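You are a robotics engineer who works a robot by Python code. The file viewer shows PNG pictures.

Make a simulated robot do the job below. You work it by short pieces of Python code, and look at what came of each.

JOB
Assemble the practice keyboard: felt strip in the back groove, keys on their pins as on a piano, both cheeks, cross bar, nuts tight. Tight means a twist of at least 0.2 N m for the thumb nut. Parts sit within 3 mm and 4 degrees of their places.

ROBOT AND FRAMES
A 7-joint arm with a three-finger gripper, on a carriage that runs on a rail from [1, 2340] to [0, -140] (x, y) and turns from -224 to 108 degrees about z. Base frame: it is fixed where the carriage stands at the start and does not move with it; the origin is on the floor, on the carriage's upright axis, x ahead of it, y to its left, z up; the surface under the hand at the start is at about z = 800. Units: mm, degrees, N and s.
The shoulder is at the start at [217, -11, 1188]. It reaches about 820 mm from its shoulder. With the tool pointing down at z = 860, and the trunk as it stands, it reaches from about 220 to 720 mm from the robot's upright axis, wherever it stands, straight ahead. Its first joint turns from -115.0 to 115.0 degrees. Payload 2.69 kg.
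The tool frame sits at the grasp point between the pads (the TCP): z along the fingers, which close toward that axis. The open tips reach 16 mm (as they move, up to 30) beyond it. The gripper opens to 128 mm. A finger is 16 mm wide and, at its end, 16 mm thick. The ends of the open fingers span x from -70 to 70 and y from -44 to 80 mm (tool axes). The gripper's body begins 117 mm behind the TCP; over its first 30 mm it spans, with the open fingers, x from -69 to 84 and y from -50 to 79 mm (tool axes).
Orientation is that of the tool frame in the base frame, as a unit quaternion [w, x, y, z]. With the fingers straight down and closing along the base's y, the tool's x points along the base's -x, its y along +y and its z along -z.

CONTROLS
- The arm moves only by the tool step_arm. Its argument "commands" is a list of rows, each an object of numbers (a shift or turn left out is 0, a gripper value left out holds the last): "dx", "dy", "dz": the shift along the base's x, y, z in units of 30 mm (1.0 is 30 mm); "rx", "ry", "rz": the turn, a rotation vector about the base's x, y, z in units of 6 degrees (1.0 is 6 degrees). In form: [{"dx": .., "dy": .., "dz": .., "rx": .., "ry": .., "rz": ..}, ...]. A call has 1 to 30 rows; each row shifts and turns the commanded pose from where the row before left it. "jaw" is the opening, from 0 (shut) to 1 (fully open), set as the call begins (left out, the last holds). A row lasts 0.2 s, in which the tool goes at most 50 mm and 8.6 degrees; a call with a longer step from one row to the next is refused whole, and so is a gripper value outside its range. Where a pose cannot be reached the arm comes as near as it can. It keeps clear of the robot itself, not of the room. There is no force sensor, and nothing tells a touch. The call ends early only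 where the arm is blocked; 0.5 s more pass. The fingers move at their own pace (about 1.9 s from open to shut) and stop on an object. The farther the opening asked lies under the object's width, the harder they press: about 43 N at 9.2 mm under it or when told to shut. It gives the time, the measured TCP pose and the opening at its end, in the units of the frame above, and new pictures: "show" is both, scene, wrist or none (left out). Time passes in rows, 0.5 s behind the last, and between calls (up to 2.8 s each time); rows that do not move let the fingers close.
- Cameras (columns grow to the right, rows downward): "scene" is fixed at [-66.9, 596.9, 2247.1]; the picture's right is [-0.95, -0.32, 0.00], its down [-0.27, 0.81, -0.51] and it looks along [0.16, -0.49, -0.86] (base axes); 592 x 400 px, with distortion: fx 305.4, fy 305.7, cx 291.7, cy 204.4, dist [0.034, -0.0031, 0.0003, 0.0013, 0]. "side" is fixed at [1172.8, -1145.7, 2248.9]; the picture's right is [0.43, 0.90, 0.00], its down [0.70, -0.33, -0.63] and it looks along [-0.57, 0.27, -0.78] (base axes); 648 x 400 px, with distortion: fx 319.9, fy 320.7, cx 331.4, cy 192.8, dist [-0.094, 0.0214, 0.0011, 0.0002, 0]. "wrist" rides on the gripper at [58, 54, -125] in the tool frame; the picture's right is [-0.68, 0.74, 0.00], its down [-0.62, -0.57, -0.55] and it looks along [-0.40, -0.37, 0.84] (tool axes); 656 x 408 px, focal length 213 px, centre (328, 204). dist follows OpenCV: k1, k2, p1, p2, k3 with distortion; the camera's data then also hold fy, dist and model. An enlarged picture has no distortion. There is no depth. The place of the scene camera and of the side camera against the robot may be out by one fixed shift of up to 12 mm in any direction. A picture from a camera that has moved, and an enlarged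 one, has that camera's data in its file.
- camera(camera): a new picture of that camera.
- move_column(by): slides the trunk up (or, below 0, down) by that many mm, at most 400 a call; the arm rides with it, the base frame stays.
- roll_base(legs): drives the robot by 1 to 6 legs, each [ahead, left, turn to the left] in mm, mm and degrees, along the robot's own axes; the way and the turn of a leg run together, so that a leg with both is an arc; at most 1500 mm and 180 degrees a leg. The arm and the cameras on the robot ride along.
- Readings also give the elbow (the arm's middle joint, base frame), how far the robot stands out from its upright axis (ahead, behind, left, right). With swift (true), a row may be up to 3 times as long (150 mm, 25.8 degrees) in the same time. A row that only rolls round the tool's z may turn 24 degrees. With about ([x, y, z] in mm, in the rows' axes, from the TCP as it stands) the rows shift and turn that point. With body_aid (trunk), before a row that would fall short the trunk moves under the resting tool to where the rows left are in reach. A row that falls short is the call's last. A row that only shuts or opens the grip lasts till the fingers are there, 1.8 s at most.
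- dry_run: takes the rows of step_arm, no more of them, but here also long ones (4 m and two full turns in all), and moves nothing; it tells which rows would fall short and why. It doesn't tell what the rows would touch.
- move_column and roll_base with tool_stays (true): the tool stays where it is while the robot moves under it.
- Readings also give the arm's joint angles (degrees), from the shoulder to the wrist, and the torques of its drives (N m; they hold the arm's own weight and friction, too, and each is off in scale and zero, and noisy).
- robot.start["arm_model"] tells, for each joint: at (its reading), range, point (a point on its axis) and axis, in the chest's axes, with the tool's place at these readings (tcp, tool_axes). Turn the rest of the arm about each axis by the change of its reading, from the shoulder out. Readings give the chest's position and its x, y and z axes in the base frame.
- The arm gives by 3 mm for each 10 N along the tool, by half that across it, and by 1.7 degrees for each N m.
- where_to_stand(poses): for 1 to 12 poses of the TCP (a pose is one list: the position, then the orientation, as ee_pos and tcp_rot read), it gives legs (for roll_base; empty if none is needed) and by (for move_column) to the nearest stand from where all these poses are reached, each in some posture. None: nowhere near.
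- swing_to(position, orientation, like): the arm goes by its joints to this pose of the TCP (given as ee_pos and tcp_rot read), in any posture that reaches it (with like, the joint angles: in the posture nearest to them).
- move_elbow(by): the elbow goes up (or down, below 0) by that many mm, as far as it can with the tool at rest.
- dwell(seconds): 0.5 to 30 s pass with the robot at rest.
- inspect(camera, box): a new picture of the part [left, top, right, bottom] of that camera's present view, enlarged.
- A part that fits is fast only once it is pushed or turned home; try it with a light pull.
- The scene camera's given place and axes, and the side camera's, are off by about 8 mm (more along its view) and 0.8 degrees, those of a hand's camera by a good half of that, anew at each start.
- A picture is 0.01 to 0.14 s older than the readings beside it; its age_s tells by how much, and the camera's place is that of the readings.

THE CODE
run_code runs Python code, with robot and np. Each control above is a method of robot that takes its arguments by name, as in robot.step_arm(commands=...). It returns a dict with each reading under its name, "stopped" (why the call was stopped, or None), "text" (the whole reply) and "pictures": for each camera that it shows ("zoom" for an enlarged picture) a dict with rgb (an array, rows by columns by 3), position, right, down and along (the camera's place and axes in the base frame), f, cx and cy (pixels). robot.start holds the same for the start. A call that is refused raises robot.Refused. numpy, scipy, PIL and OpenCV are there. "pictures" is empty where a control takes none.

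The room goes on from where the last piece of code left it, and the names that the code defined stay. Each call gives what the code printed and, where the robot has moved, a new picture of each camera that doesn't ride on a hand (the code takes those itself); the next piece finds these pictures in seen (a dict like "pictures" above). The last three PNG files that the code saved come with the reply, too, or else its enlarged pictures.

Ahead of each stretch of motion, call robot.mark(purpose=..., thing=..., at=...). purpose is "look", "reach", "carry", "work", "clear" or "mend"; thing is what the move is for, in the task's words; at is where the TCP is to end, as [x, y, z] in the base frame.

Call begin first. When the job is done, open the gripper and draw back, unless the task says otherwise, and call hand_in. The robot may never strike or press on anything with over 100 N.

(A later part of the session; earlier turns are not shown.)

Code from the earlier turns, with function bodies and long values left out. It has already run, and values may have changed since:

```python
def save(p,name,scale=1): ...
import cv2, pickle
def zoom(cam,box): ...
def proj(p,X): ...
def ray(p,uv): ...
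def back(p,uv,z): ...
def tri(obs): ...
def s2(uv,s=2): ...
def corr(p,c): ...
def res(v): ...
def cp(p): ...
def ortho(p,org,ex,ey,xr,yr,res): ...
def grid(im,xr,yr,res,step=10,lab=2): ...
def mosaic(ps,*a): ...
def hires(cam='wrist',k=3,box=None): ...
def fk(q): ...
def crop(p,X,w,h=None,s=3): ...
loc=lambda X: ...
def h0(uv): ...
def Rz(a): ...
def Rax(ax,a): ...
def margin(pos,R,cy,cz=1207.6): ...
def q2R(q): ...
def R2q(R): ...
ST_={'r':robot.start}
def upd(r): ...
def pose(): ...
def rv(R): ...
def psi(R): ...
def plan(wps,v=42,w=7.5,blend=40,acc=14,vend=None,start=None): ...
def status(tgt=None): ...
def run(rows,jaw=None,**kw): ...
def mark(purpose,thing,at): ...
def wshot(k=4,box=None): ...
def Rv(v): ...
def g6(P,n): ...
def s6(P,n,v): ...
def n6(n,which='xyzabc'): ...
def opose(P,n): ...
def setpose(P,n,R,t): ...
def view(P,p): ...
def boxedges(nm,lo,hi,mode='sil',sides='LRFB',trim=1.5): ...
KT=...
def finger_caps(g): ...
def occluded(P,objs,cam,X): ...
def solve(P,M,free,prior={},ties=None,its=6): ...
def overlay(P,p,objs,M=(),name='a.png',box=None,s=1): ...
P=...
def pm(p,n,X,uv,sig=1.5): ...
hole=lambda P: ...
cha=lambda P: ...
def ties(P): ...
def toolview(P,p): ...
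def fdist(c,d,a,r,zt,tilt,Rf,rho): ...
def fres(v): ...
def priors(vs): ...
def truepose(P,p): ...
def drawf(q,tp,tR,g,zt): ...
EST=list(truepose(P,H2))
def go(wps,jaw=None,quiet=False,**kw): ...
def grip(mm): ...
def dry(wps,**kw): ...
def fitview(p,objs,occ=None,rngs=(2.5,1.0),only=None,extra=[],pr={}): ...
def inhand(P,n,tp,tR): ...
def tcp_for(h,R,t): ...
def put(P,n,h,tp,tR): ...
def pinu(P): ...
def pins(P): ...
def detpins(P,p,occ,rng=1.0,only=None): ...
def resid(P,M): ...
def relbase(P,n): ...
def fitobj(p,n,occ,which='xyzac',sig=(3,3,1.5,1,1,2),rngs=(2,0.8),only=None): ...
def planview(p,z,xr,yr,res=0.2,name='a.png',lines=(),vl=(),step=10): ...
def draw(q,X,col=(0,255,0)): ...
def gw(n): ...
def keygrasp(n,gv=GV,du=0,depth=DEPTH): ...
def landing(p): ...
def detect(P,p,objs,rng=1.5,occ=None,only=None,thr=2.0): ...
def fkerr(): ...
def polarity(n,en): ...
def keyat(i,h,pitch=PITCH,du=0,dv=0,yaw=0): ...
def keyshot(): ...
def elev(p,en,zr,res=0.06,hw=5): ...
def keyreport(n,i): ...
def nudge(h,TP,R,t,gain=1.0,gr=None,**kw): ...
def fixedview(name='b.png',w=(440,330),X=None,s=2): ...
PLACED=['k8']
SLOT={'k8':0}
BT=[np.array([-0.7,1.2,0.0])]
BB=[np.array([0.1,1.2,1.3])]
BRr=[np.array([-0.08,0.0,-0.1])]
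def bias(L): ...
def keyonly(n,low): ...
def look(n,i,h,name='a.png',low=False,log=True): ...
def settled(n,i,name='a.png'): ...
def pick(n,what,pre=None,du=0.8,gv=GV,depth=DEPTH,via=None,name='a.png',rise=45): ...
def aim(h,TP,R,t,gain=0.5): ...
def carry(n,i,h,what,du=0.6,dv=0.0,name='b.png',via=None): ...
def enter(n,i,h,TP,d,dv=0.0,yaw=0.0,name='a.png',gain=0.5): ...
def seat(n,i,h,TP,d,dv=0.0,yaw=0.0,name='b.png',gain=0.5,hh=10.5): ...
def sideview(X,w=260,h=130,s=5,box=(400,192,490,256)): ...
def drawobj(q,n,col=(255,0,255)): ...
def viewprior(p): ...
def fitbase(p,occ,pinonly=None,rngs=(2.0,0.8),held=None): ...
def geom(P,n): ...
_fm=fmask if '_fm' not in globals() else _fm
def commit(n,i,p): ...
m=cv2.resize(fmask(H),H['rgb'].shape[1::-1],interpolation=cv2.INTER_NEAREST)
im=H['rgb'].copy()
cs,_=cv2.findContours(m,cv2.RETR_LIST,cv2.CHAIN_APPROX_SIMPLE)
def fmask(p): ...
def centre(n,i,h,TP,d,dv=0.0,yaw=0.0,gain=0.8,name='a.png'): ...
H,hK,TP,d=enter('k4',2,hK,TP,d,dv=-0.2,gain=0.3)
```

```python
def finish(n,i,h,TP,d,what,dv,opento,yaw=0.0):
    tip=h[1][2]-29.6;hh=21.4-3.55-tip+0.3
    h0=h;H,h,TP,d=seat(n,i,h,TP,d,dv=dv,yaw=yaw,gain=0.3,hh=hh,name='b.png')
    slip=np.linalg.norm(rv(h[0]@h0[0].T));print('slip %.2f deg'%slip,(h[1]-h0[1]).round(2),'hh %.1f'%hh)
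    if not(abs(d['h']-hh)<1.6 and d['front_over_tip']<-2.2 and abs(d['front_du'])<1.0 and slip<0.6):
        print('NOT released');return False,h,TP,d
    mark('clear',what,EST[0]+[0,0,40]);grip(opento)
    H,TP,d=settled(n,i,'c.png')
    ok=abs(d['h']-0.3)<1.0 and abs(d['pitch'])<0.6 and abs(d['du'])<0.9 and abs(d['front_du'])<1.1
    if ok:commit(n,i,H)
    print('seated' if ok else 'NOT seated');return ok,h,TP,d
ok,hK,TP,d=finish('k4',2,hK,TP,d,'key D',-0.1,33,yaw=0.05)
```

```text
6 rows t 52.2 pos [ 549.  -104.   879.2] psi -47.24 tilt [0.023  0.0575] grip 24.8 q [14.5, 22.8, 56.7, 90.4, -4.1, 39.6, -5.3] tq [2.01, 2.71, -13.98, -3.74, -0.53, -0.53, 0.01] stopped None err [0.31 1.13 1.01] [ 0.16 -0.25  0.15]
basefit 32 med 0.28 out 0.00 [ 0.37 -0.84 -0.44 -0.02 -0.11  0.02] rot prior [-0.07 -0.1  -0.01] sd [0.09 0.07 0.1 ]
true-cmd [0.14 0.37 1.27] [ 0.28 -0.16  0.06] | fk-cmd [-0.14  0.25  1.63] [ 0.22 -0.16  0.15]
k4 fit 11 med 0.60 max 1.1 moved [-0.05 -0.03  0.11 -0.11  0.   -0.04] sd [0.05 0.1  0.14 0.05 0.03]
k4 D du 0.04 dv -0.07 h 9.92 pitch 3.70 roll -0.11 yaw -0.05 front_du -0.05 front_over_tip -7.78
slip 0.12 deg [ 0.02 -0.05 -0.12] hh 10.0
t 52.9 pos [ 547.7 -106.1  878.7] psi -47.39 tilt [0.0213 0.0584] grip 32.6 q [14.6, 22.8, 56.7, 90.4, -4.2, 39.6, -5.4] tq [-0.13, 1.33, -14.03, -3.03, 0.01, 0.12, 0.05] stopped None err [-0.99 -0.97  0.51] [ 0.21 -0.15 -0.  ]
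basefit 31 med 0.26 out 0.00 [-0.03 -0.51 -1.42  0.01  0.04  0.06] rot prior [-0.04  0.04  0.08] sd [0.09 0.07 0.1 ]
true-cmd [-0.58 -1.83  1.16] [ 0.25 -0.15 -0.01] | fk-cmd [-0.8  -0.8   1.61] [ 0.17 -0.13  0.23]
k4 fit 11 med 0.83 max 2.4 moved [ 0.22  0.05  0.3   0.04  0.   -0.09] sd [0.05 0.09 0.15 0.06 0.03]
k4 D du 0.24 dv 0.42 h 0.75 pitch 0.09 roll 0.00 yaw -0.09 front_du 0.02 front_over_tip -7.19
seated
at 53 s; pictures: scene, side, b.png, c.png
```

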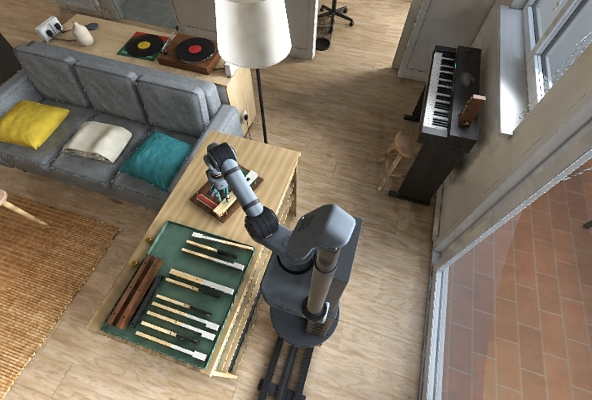

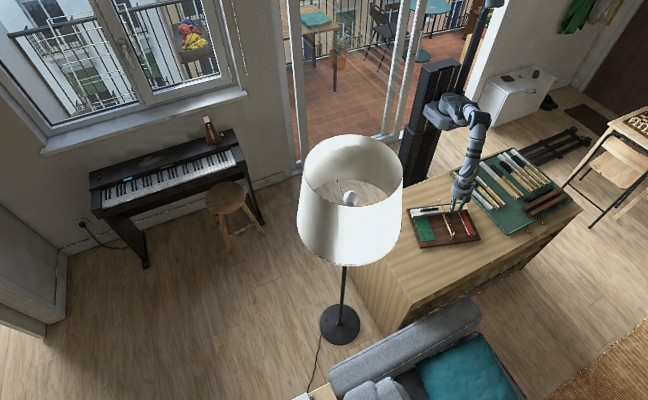

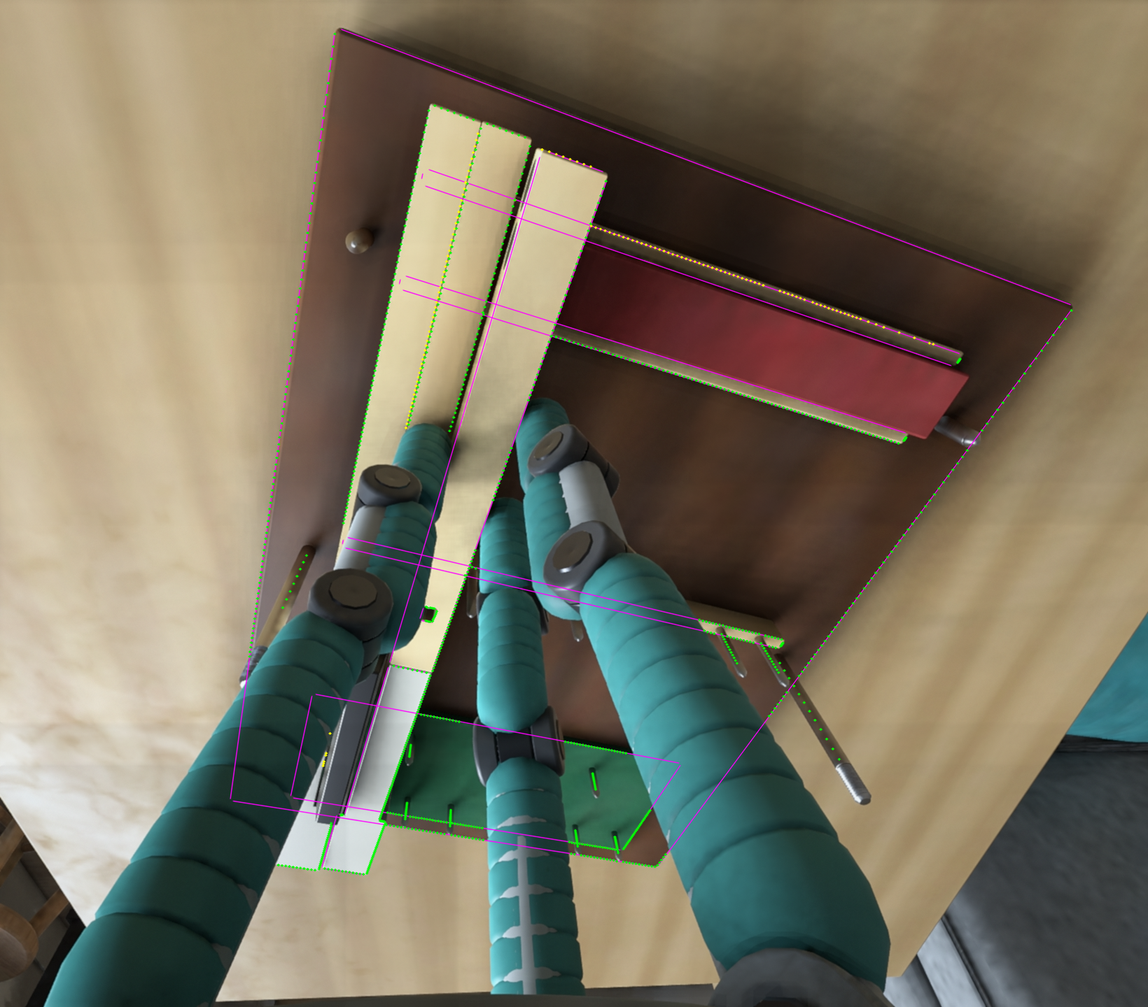

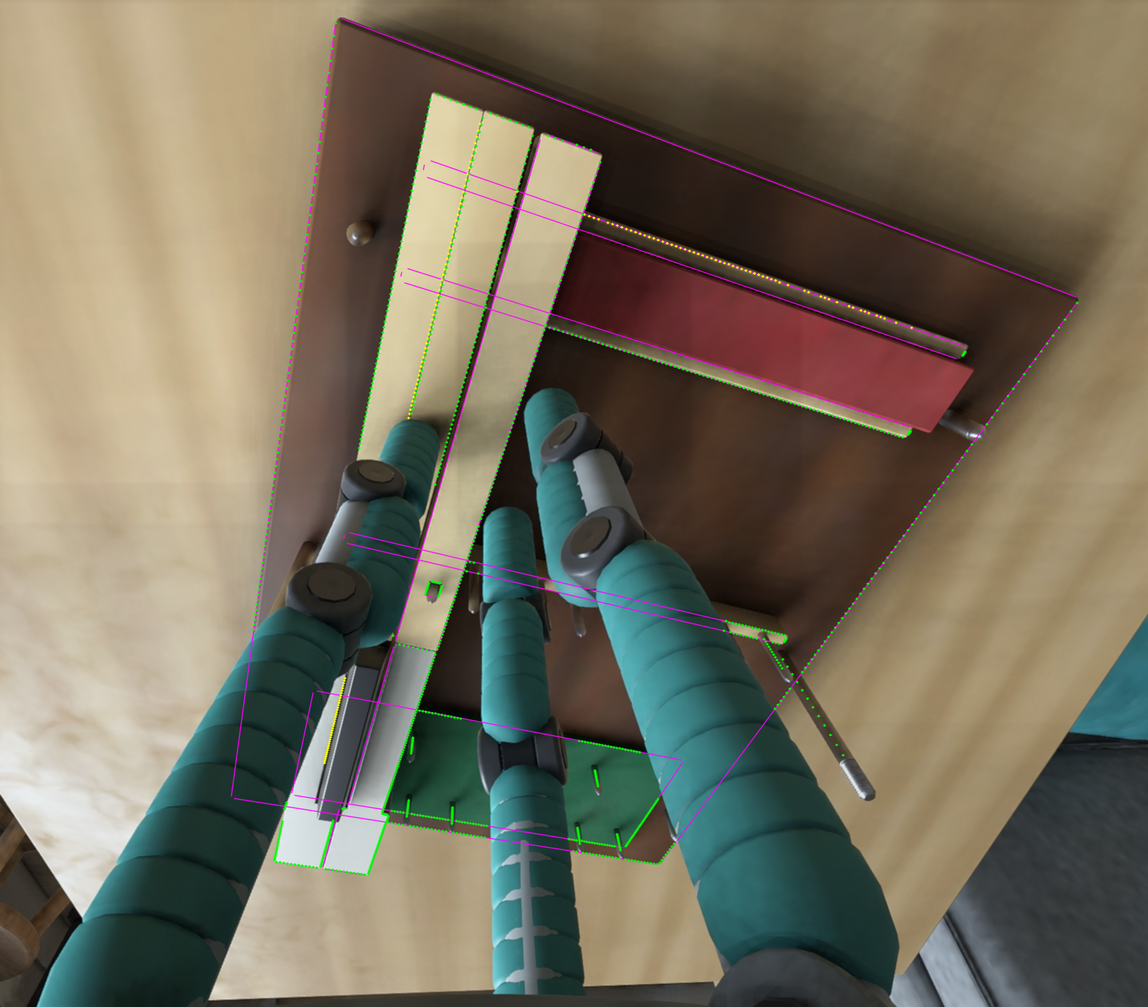

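```python
def nbdv(i):
    k=[n for n in PLACED if SLOT[n]==i-1][0];return relbase(P,k)[1]-P['pv']-P['dpv']
def dokey(n,i,what,opento=32,h=None,via=None,**kw):
    if h is None:
        h=pick(n,what,**kw)
        if h is None or abs(ST_['r']['grip_width']-(gw(n)-1))>2: print('bad grip');return None
    blk=KT[n]=='b';dv=float(np.clip(nbdv(i)+0.4,0.6,1.0)) if blk else 0.1
    H,h,TP,d=carry(n,i,h,what,du=0.7,dv=dv-0.2,via=via)
    S_.update(n=n,i=i,h=h,TP=TP,d=d,dv=dv)
    if abs(d['du']-0.7)>2.6 or abs(d['yaw'])>0.8 or d['h']<28.3:print('hover odd');return False
    h0=h;H,h,TP,d=enter(n,i,h,TP,d,dv=dv-0.2,gain=0.3,name='b.png');S_.update(h=h,TP=TP,d=d)
    slip=np.linalg.norm(rv(h[0]@h0[0].T))
    if not(d['h']<25.3 and abs(d['du'])<0.8 and slip<0.5):print('not entered',slip);return False
    ok,h,TP,d=finish(n,i,h,TP,d,what,dv,opento,yaw=0.05);S_.update(h=h,TP=TP,d=d)
    return ok
S_={}
dokey('k7',3,'key D sharp',du=0.6)
```

```text
20 rows t 57.2 pos [552.9 361.4 847. ] psi -119.84 tilt [-0.0007 -0.0027] grip 32.6 q [-41.3, 27.9, 58.1, 99.5, -7.0, 25.9, 126.8] tq [0.16, 1.84, -13.75, -2.3, 0.01, -0.08, 0.03] stopped None err [-0.69  1.67  1.42] [-0.16  0.04  0.09]
t 58.2 pos [552.8 361.4 847. ] psi -119.84 tilt [ 0.001  -0.0017] grip 20.8 q [-41.3, 28.0, 58.1, 99.6, -6.9, 25.9, 126.8] tq [0.6, 1.55, -13.29, -2.65, -0.07, -0.01, 0.01] stopped None err [-0.79  1.67  1.42] [-0.1  -0.06  0.09]
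expected grip 21.1
fit 74 med 0.40 out 0.01 [-0.1   0.53 -0.95 -0.08 -0.02  0.03]
true-cmd [-2.28  1.04  1.02] [-0.15 -0.01  0.12] | fk-cmd [-2.83  1.15  1.6 ] [-0.15  0.05  0.2 ]
k7 fit 4 med 0.37 max 1.4 moved [-0.63 -0.14  0.    0.    0.    0.17] sd [0.12 0.13 0.08]
in hand [-24.56 -52.    38.73] [ -4.62 -57.3  -38.75]
20 rows t 62.6 pos [ 563.4 -108.5  897.9] psi -47.65 tilt [0.0077 0.0075] grip 20.8 q [14.2, 20.4, 55.1, 87.8, -10.3, 43.0, 1.1] tq [0.49, 1.59, -14.64, -3.61, -0.04, 0.07, 0.0] stopped None err [-0.48 -1.43  0.32] [-0.   -0.07 -0.06]
basefit 34 med 0.30 out 0.03 [-0.43 -0.03 -0.05  0.03 -0.02 -0.01] rot prior [ 0.01 -0.01 -0.05] sd [0.1  0.08 0.1 ]
true-cmd [ 0.01 -1.03  0.28] [-0.04 -0.03 -0.03] | fk-cmd [-0.58 -0.83  0.79] [-0.07  0.    0.08]
k7 fit 5 med 0.21 max 0.4 moved [-0.06 -0.04 -0.49 -0.    0.   -0.04] sd [0.09 0.11 0.15 0.28 0.07]
k7 D# du 0.97 dv -1.01 h 29.79 pitch 0.48 roll -0.11 yaw -0.16 front_du 0.67 front_over_tip 21.19
t 63.5 pos [ 562.7 -105.9  892. ] psi -47.65 tilt [0.0051 0.0065] grip 20.8 q [13.8, 20.5, 55.8, 87.9, -10.2, 42.0, 1.8] tq [-0.34, 0.57, -14.0, -3.94, 0.1, 0.12, 0.03] stopped None err [-0.59  0.26  1.15] [-0.08  0.04 -0.15]
basefit 35 med 0.28 out 0.03 [-0.81 -0.96 -0.22  0.08 -0.12 -0.02] rot prior [ 0.02 -0.08  0.01] sd [0.09 0.09 0.1 ]
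true-cmd [0.26 0.19 1.39] [-0.12 -0.01 -0.21] | fk-cmd [0.84 0.96 2.05] [-0.21 -0.01  0.  ]
k7 fit 5 med 0.13 max 0.3 moved [ 0.   -0.03 -0.07 -0.03  0.   -0.  ] sd [0.09 0.11 0.15 0.28 0.07]
k7 D# du -0.10 dv 0.85 h 24.16 pitch 0.38 roll -0.07 yaw -0.25 front_du -0.58 front_over_tip 15.75
7 rows t 65.2 pos [ 562.2 -108.2  879.4] psi -47.13 tilt [0.0148 0.059 ] grip 20.8 q [16.3, 19.7, 58.4, 85.9, -5.5, 43.0, -4.6] tq [0.11, 1.9, -14.96, -3.47, 0.12, 0.03, -0.02] stopped None err [-0.36  0.16  1.03] [-0.    0.37  0.2 ]
basefit 35 med 0.34 out 0.04 [-0.41 -0.    0.41  0.   -0.06 -0.12] rot prior [-0.06 -0.04 -0.1 ] sd [0.09 0.07 0.11]
true-cmd [-0.43 -0.33  0.35] [0.11 0.22 0.15] | fk-cmd [-0.77 -0.49  1.53] [0.05 0.17 0.29]
k7 fit 4 med 0.05 max 0.2 moved [ 0.02  0.02  0.   -0.    0.    0.01] sd [0.09 0.1  0.16 0.3  0.08]
k7 D# du -0.37 dv 0.14 h 7.54 pitch 3.60 roll 0.23 yaw 0.23 front_du 0.06 front_over_tip -6.93
slip 0.01 deg [-0.    0.03 -0.  ] hh 8.5
t 65.8 pos [ 562.1 -108.1  879.9] psi -47.28 tilt [0.0194 0.0592] grip 32.4 q [16.2, 19.7, 58.4, 86.0, -5.5, 42.9, -4.5] tq [0.25, 1.46, -14.13, -3.3, 0.05, 0.06, 0.02] stopped None err [-0.46  0.26  1.53] [0.01 0.11 0.04]
basefit 37 med 0.34 out 0.04 [-0.33 -0.08  0.35  0.03 -0.06 -0.12] rot prior [-0.03 -0.04 -0.1 ] sd [0.08 0.07 0.09]
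true-cmd [-0.54 -0.3   0.75] [0.09 0.16 0.13] | fk-cmd [-0.65  0.51  1.24] [0.04 0.2  0.34]
k7 fit 7 med 0.20 max 1.3 moved [ 0.1   0.39 -0.32  0.32  0.    0.21] sd [0.08 0.1  0.14 0.39 0.09]
k7 D# du -0.32 dv 0.70 h 0.13 pitch 0.37 roll 0.00 yaw 0.21 front_du 0.07 front_over_tip -8.26
seated
at 66 s; pictures: scene, side, a.png, b.png, c.png
```

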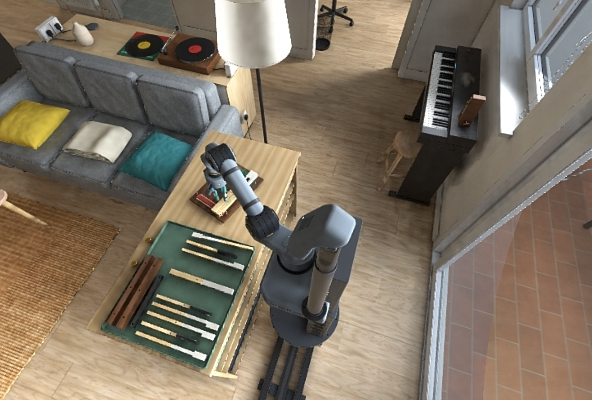

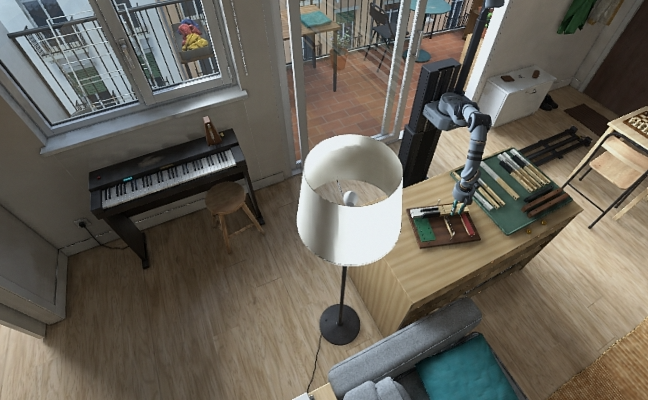

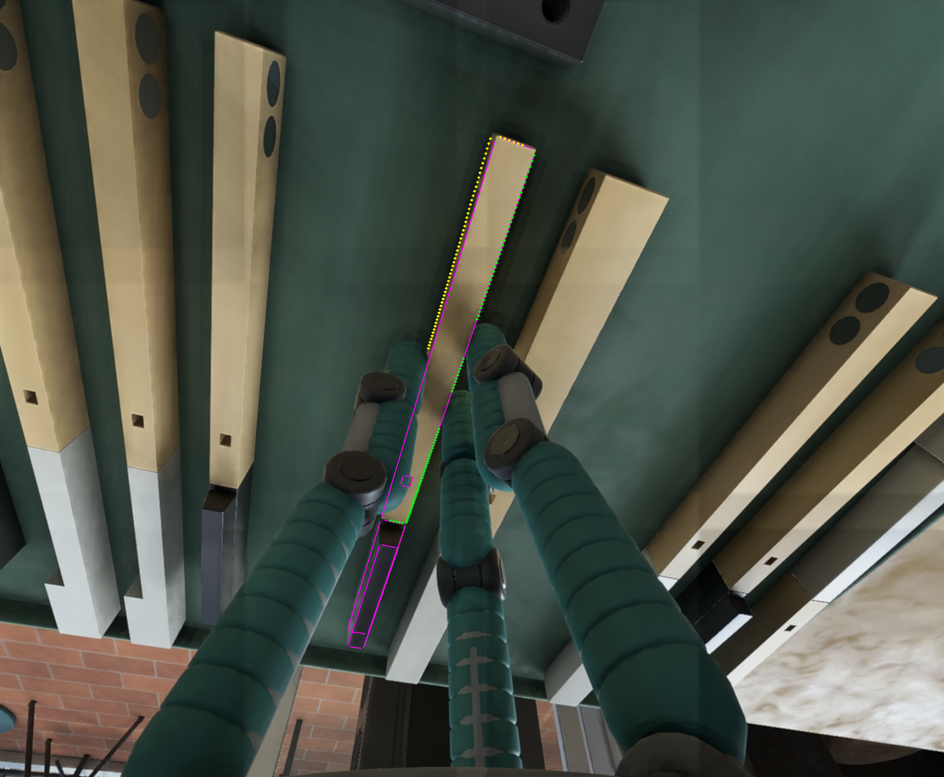

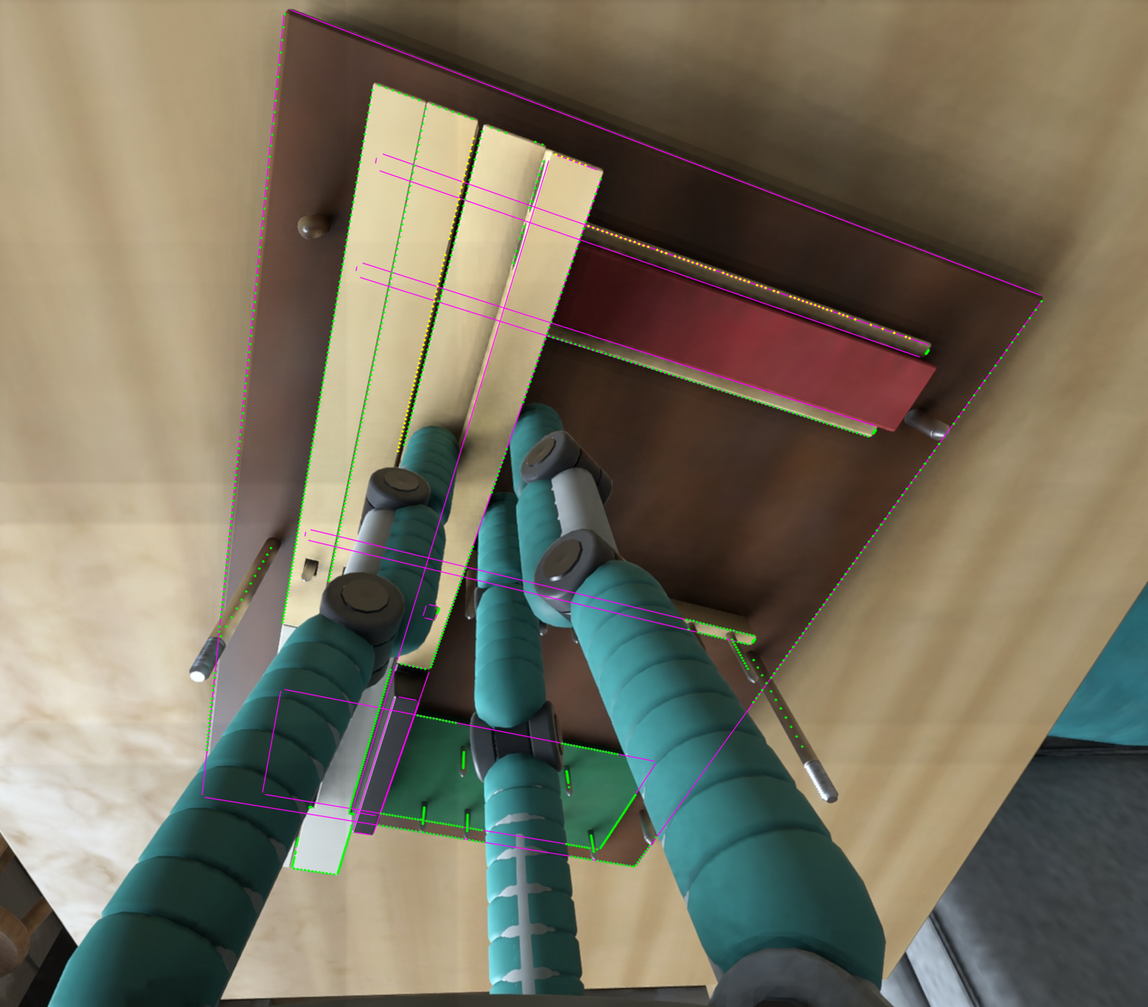

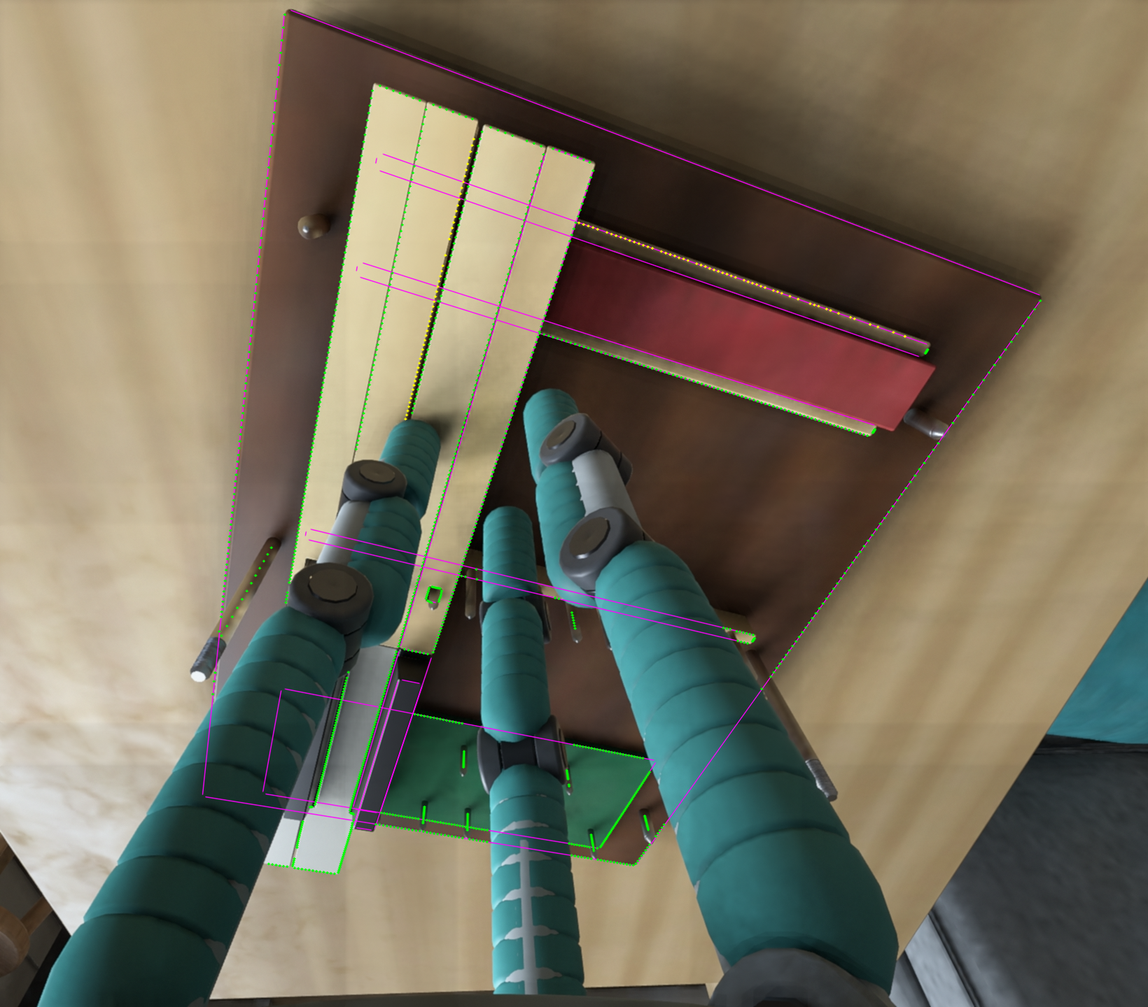

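```python
print(dokey('k11',4,'key E',du=0.8))
```

```text
23 rows t 70.9 pos [551.9 513.7 845.8] psi -119.74 tilt [ 0.0037 -0.0025] grip 32.4 q [-46.8, 15.7, 66.3, 76.3, -11.5, 43.3, 139.7] tq [0.02, 1.9, -15.26, -3.44, 0.02, -0.1, 0.01] stopped None err [-1.56 -0.88  0.55] [-0.14 -0.21  0.21]
t 71.9 pos [551.8 513.7 845.7] psi -119.74 tilt [ 0.0027 -0.0007] grip 20.9 q [-46.9, 15.7, 66.3, 76.3, -11.4, 43.2, 139.7] tq [0.72, 1.54, -14.96, -3.65, -0.09, -0.04, -0.01] stopped None err [-1.66 -0.88  0.45] [-0.04 -0.16  0.21]
expected grip 21.1
fit 58 med 0.36 out 0.01 [ 1.29  0.94 -1.23 -0.03  0.03  0.05]
true-cmd [-2.52  0.58  0.67] [-0.01 -0.17  0.15] | fk-cmd [-3.02  1.22  1.77] [ 0.01 -0.26  0.42]
k11 fit 11 med 0.36 max 1.9 moved [-0.03 -0.07  0.    0.    0.    0.16] sd [0.07 0.05 0.02]
in hand [-24.38 -51.62  37.9 ] [ -4.69 -56.78 -38.07]
24 rows t 77.0 pos [ 574.7 -113.4  896.7] psi -47.65 tilt [0.0051 0.0065] grip 20.9 q [15.8, 17.9, 56.9, 83.3, -11.3, 46.3, 1.2] tq [0.02, 1.88, -15.14, -3.88, 0.06, -0.05, 0.04] stopped None err [-1.72 -1.38 -0.29] [-0.27 -0.02 -0.12]
basefit 37 med 0.33 out 0.00 [ 1.16 -0.72 -0.31 -0.05  0.05 -0.03] rot prior [-0.06  0.05 -0.09] sd [0.09 0.08 0.09]
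true-cmd [-0.29 -0.92  0.85] [-0.21 -0.03 -0.09] | fk-cmd [-1.25 -0.85  1.42] [-0.23 -0.01 -0.03]
k11 fit 10 med 0.18 max 2.8 moved [-0.14 -0.02 -0.23 -0.06  0.   -0.07] sd [0.04 0.07 0.14 0.06 0.02]
k11 E du 0.51 dv -1.57 h 30.87 pitch 0.27 roll -0.13 yaw -0.20 front_du 0.05 front_over_tip 22.44
t 78.2 pos [ 575.7 -110.7  888.9] psi -47.18 tilt [0.003  0.0118] grip 20.9 q [15.8, 17.8, 58.0, 83.0, -10.7, 45.6, 0.9] tq [0.09, 1.71, -14.63, -3.7, 0.04, -0.05, 0.02] stopped None err [-0.27  0.55 -0.89] [-0.1   0.08  0.23]
basefit 36 med 0.26 out 0.00 [-0.52  0.34  0.29  0.04 -0.04 -0.08] rot prior [-0.02 -0.04 -0.08] sd [0.09 0.08 0.09]
true-cmd [-0.04  0.43  0.2 ] [0.   0.05 0.08] | fk-cmd [-0.38  0.47  1.17] [-0.05  0.02  0.14]
k11 fit 10 med 0.13 max 2.8 moved [ 0.02 -0.01 -0.04 -0.01  0.    0.  ] sd [0.04 0.07 0.14 0.06 0.02]
k11 E du -0.14 dv 0.58 h 22.69 pitch 0.57 roll 0.05 yaw 0.08 front_du 0.17 front_over_tip 13.48
6 rows t 79.8 pos [ 573.9 -113.3  878.7] psi -47.27 tilt [0.0208 0.0673] grip 20.9 q [17.9, 17.3, 60.1, 81.4, -6.1, 46.3, -4.8] tq [0.7, 1.57, -15.03, -3.76, -0.04, 0.18, 0.0] stopped None err [-1.46  0.11 -0.23] [ 0.28 -0.03  0.09]
basefit 33 med 0.22 out 0.00 [ 1.08 -1.06 -0.66  0.03  0.02  0.06] rot prior [-0.02  0.03  0.03] sd [0.09 0.07 0.09]
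true-cmd [-0.76 -0.17  0.21] [ 0.28 -0.11  0.14] | fk-cmd [-0.94  0.29  1.49] [ 0.2  -0.11  0.33]
k11 fit 7 med 0.23 max 1.0 moved [ 0.03  0.01  0.03 -0.01  0.    0.02] sd [0.05 0.06 0.15 0.06 0.03]
k11 E du -0.44 dv -0.13 h 8.72 pitch 3.82 roll -0.06 yaw 0.16 front_du 0.08 front_over_tip -9.32
slip 0.02 deg [-0.01  0.03 -0.03] hh 9.6
t 80.3 pos [ 573.7 -113.3  878.9] psi -47.27 tilt [0.0208 0.0673] grip 32.3 q [17.9, 17.3, 60.1, 81.5, -6.1, 46.3, -4.8] tq [0.09, 1.61, -14.78, -3.43, 0.02, 0.05, 0.05] stopped None err [-1.66  0.11 -0.03] [ 0.28 -0.03  0.09]
basefit 34 med 0.24 out 0.00 [ 1.24 -1.08 -0.06  0.02  0.04  0.06] rot prior [0.01 0.09 0.03] sd [0.08 0.07 0.09]
true-cmd [-0.76 -0.21  1.03] [ 0.27 -0.1   0.14] | fk-cmd [-1.57  0.73  1.2 ] [ 0.25 -0.03  0.33]
k11 fit 9 med 0.16 max 0.8 moved [ 0.23  0.09  0.05 -0.02  0.   -0.01] sd [0.05 0.07 0.14 0.05 0.03]
k11 E du -0.11 dv 0.45 h 0.50 pitch 0.03 roll 0.00 yaw -0.01 front_du -0.07 front_over_tip -7.27
seated
True
at 80 s; pictures: scene, side, a.png, b.png, c.png
```

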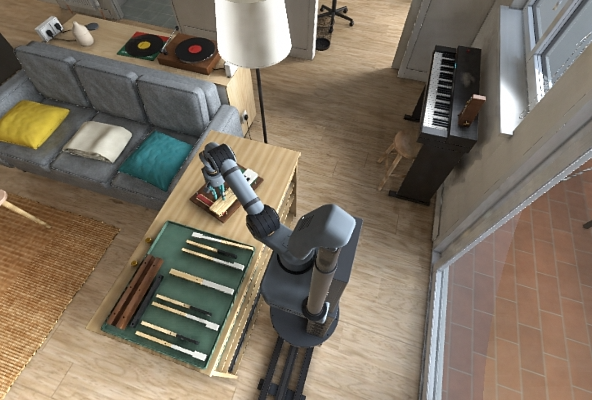

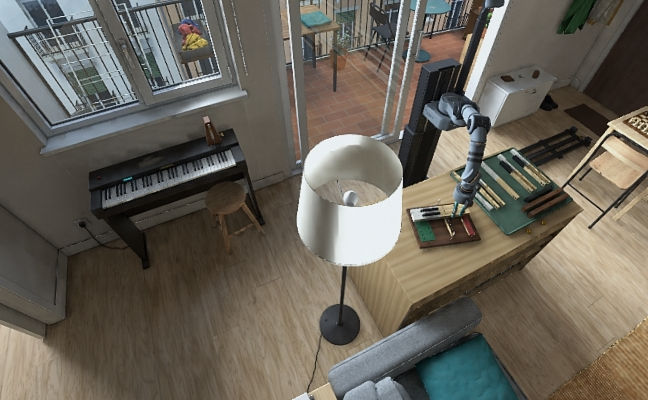

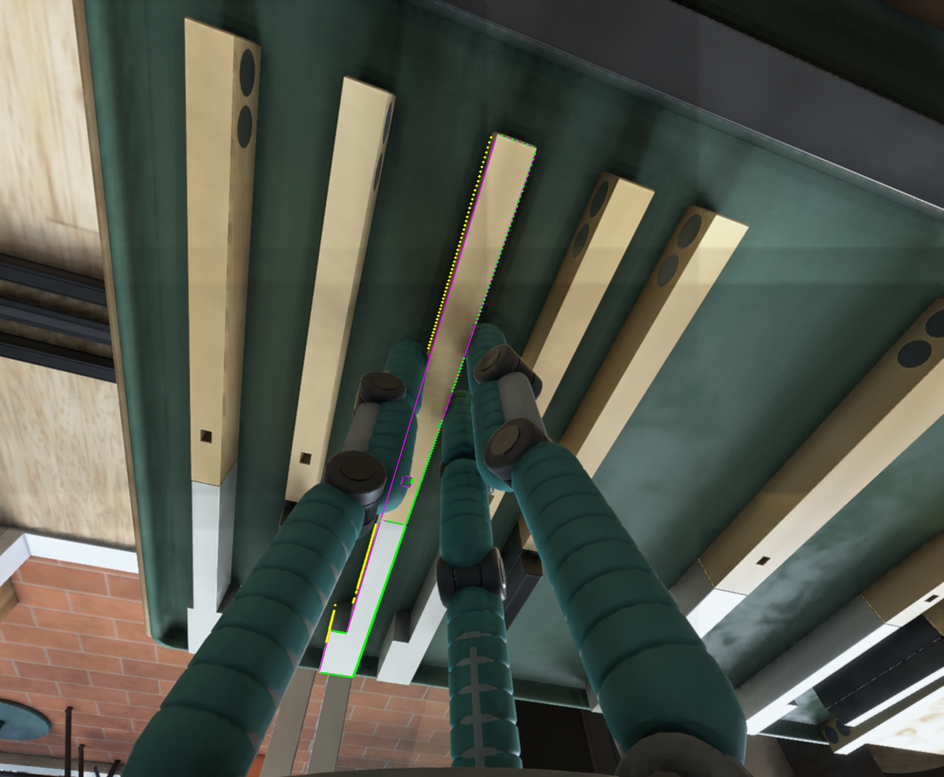

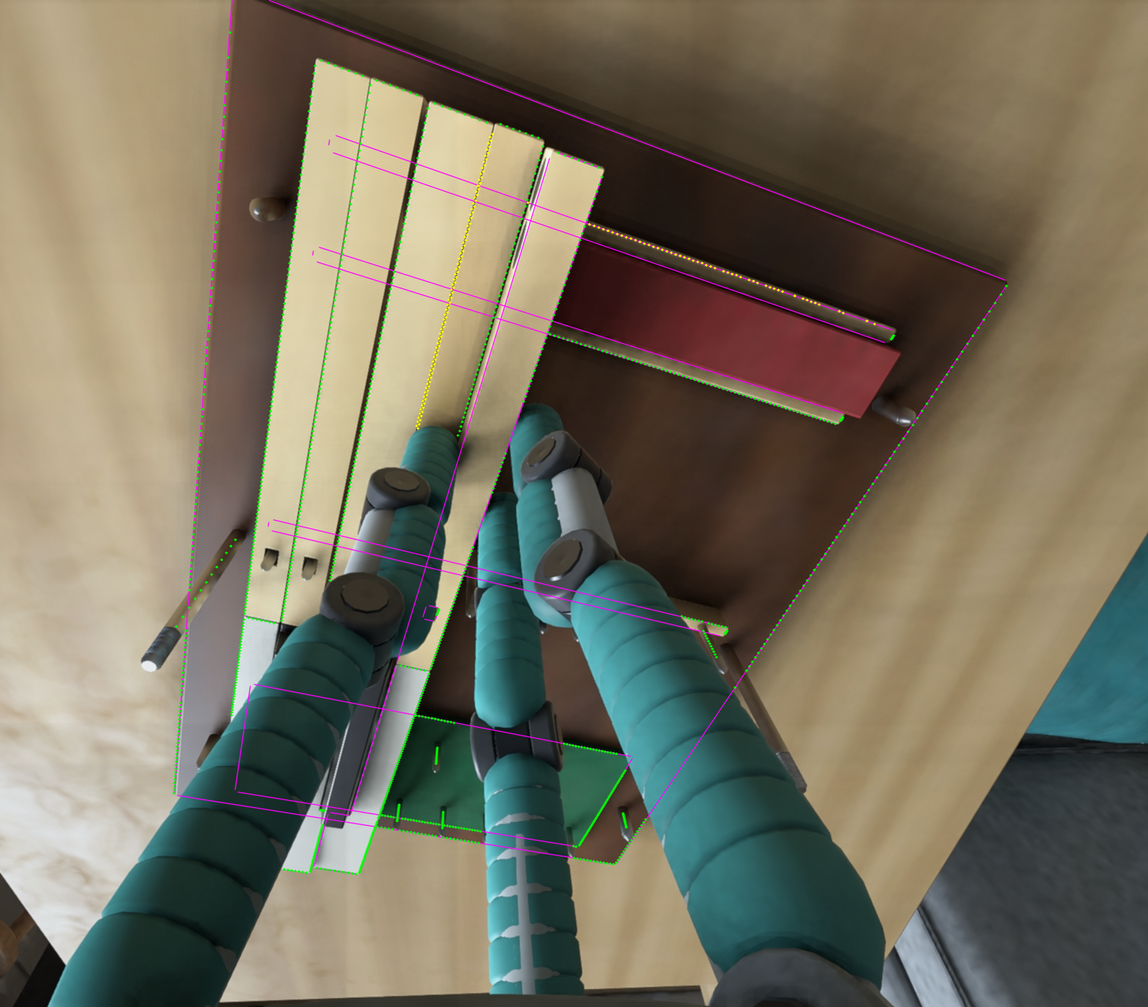

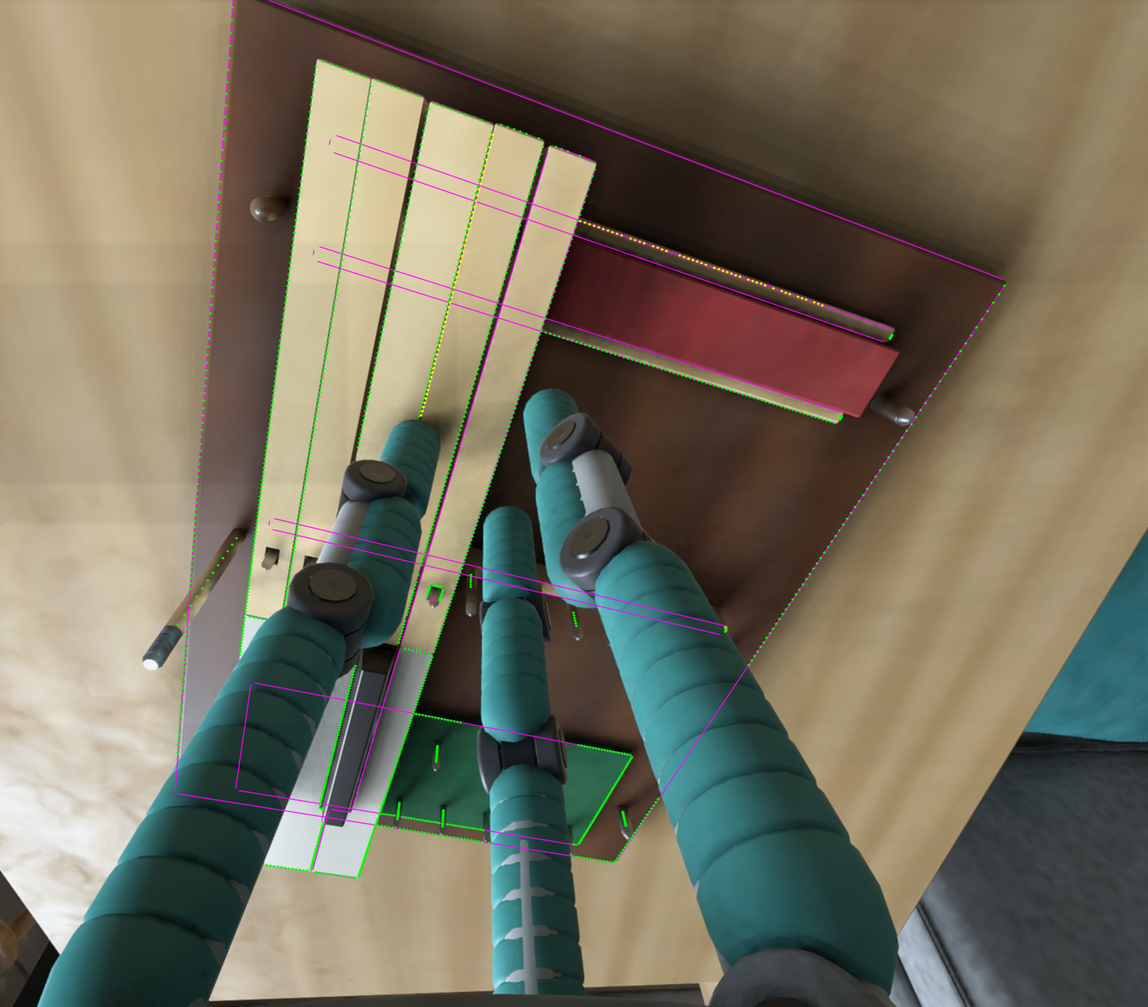

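```python
def bias(L): return np.mean(L[-(3 if L is BT else 6):],0)
print(dokey('k3',5,'key F',du=0.8))
```

```text
18 rows t 84.2 pos [554.4 203.  845.8] psi -119.49 tilt [0.0007 0.0027] grip 32.3 q [-29.8, 36.9, 56.2, 106.8, -4.6, 19.6, 107.0] tq [-0.16, 1.91, -13.04, -1.95, 0.04, -0.06, 0.0] stopped None err [-0.46 -1.14  1.11] [ 0.16 -0.04  0.44]
t 85.4 pos [554.3 203.2 845.8] psi -119.59 tilt [0.0014 0.0055] grip 21.1 q [-29.8, 36.9, 56.2, 106.8, -4.5, 19.6, 107.0] tq [0.57, 1.56, -12.89, -2.26, -0.04, -0.07, -0.04] stopped None err [-0.56 -0.94  1.11] [ 0.31 -0.08  0.34]
expected grip 21.1
fit 29 med 0.28 out 0.00 [-0.02  0.73 -0.89 -0.05  0.05  0.  ]
true-cmd [-0.69 -0.53  0.95] [ 0.07 -0.12  0.29] | fk-cmd [-1.11 -0.24  0.81] [ 0.12 -0.07  0.48]
k3 fit 10 med 0.39 max 1.6 moved [-0.6  -0.01  0.    0.    0.    0.15] sd [0.11 0.05 0.02]
in hand [-25.95 -54.35  37.67] [ -4.75 -59.96 -37.8 ]
18 rows t 89.3 pos [ 590.8 -111.6  898.1] psi -47.39 tilt [0.0056 0.0128] grip 21.1 q [14.9, 18.0, 59.5, 77.4, -12.1, 50.3, 0.4] tq [-0.01, 1.91, -15.41, -3.93, 0.06, -0.05, 0.04] stopped None err [0.44 0.84 1.08] [ 0.08 -0.18  0.11]
basefit 37 med 0.39 out 0.03 [ 0.72  0.13 -1.07  0.05 -0.03  0.06] rot prior [ 0.01 -0.02  0.05] sd [0.1  0.08 0.09]
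true-cmd [ 1.26 -0.61  0.48] [ 0.08 -0.2   0.03] | fk-cmd [ 1.12  0.64 -0.11] [ 0.03 -0.2   0.18]
k3 fit 10 med 0.56 max 1.3 moved [-0.27 -0.21 -0.33  0.05  0.   -0.1 ] sd [0.05 0.11 0.15 0.06 0.02]
k3 F du 1.91 dv -0.25 h 30.31 pitch 0.73 roll -0.18 yaw -0.09 front_du 1.67 front_over_tip 20.67
t 90.4 pos [ 587.9 -111.9  889.9] psi -47.39 tilt [-0.0013  0.0071] grip 21.1 q [14.7, 18.2, 60.2, 77.5, -12.4, 49.6, 1.0] tq [0.43, 1.61, -14.9, -4.09, 0.01, 0.1, 0.01] stopped None err [-1.49 -0.06  0.  ] [-0.17  0.09 -0.  ]
basefit 37 med 0.33 out 0.03 [ 0.16 -0.38  1.29 -0.05 -0.08  0.06] rot prior [-0.11 -0.07  0.03] sd [0.1  0.08 0.09]
true-cmd [ 0.11 -0.35  1.24] [-0.    0.07 -0.08] | fk-cmd [-0.13  0.07  1.18] [-0.07  0.04  0.03]
k3 fit 10 med 0.53 max 1.3 moved [ 0.02 -0.03 -0.05 -0.01  0.    0.01] sd [0.05 0.11 0.15 0.06 0.02]
k3 F du -0.57 dv -0.27 h 24.22 pitch 0.44 roll 0.15 yaw -0.08 front_du -0.79 front_over_tip 15.33
6 rows t 92.0 pos [ 587.3 -113.8  879.5] psi -47.12 tilt [0.0199 0.0655] grip 20.3 q [16.9, 17.5, 62.6, 75.6, -7.8, 50.3, -4.6] tq [-0.26, 1.78, -15.62, -3.99, 0.11, -0.06, -0.12] stopped None err [-1.8 -0.2  0.6] [ 0.27 -0.14  0.09]
basefit 38 med 0.41 out 0.00 [ 0.27 -0.18 -1.09  0.09 -0.01  0.01] rot prior [0.   0.01 0.07] sd [0.09 0.07 0.08]
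true-cmd [-0.13 -1.19  0.11] [ 0.36 -0.12  0.01] | fk-cmd [-0.13  0.35 -0.03] [ 0.27 -0.07  0.28]
k3 fit 7 med 0.41 max 1.3 moved [-0.05  0.04  0.   -0.01  0.   -0.07] sd [0.06 0.1  0.16 0.06 0.03]
k3 F du -0.05 dv -0.46 h 8.51 pitch 3.91 roll -0.00 yaw 0.05 front_du 0.08 front_over_tip -9.76
slip 0.07 deg [ 0.06 -0.01  0.  ] hh 9.7
t 92.6 pos [ 587.2 -113.7  879.8] psi -47.12 tilt [0.0199 0.0655] grip 32.4 q [16.9, 17.6, 62.5, 75.7, -7.7, 50.2, -4.7] tq [0.36, 1.46, -15.11, -3.75, 0.02, 0.01, 0.02] stopped None err [-1.9 -0.1  0.9] [ 0.27 -0.14  0.09]
basefit 37 med 0.38 out 0.00 [ 0.37 -0.09 -1.09  0.08 -0.03  0.  ] rot prior [-0.    0.02  0.04] sd [0.09 0.07 0.09]
true-cmd [-0.13 -0.91  0.42] [ 0.34 -0.21  0.03] | fk-cmd [-0.22 -0.28  0.45] [ 0.26 -0.17  0.25]
k3 fit 10 med 0.58 max 1.2 moved [-0.13  0.58  0.01  0.02  0.   -0.05] sd [0.05 0.07 0.14 0.06 0.03]
k3 F du -0.35 dv 0.82 h 0.46 pitch 0.07 roll -0.00 yaw -0.05 front_du -0.48 front_over_tip -7.42
seated
True
at 93 s; pictures: scene, side, a.png, b.png, c.png
```

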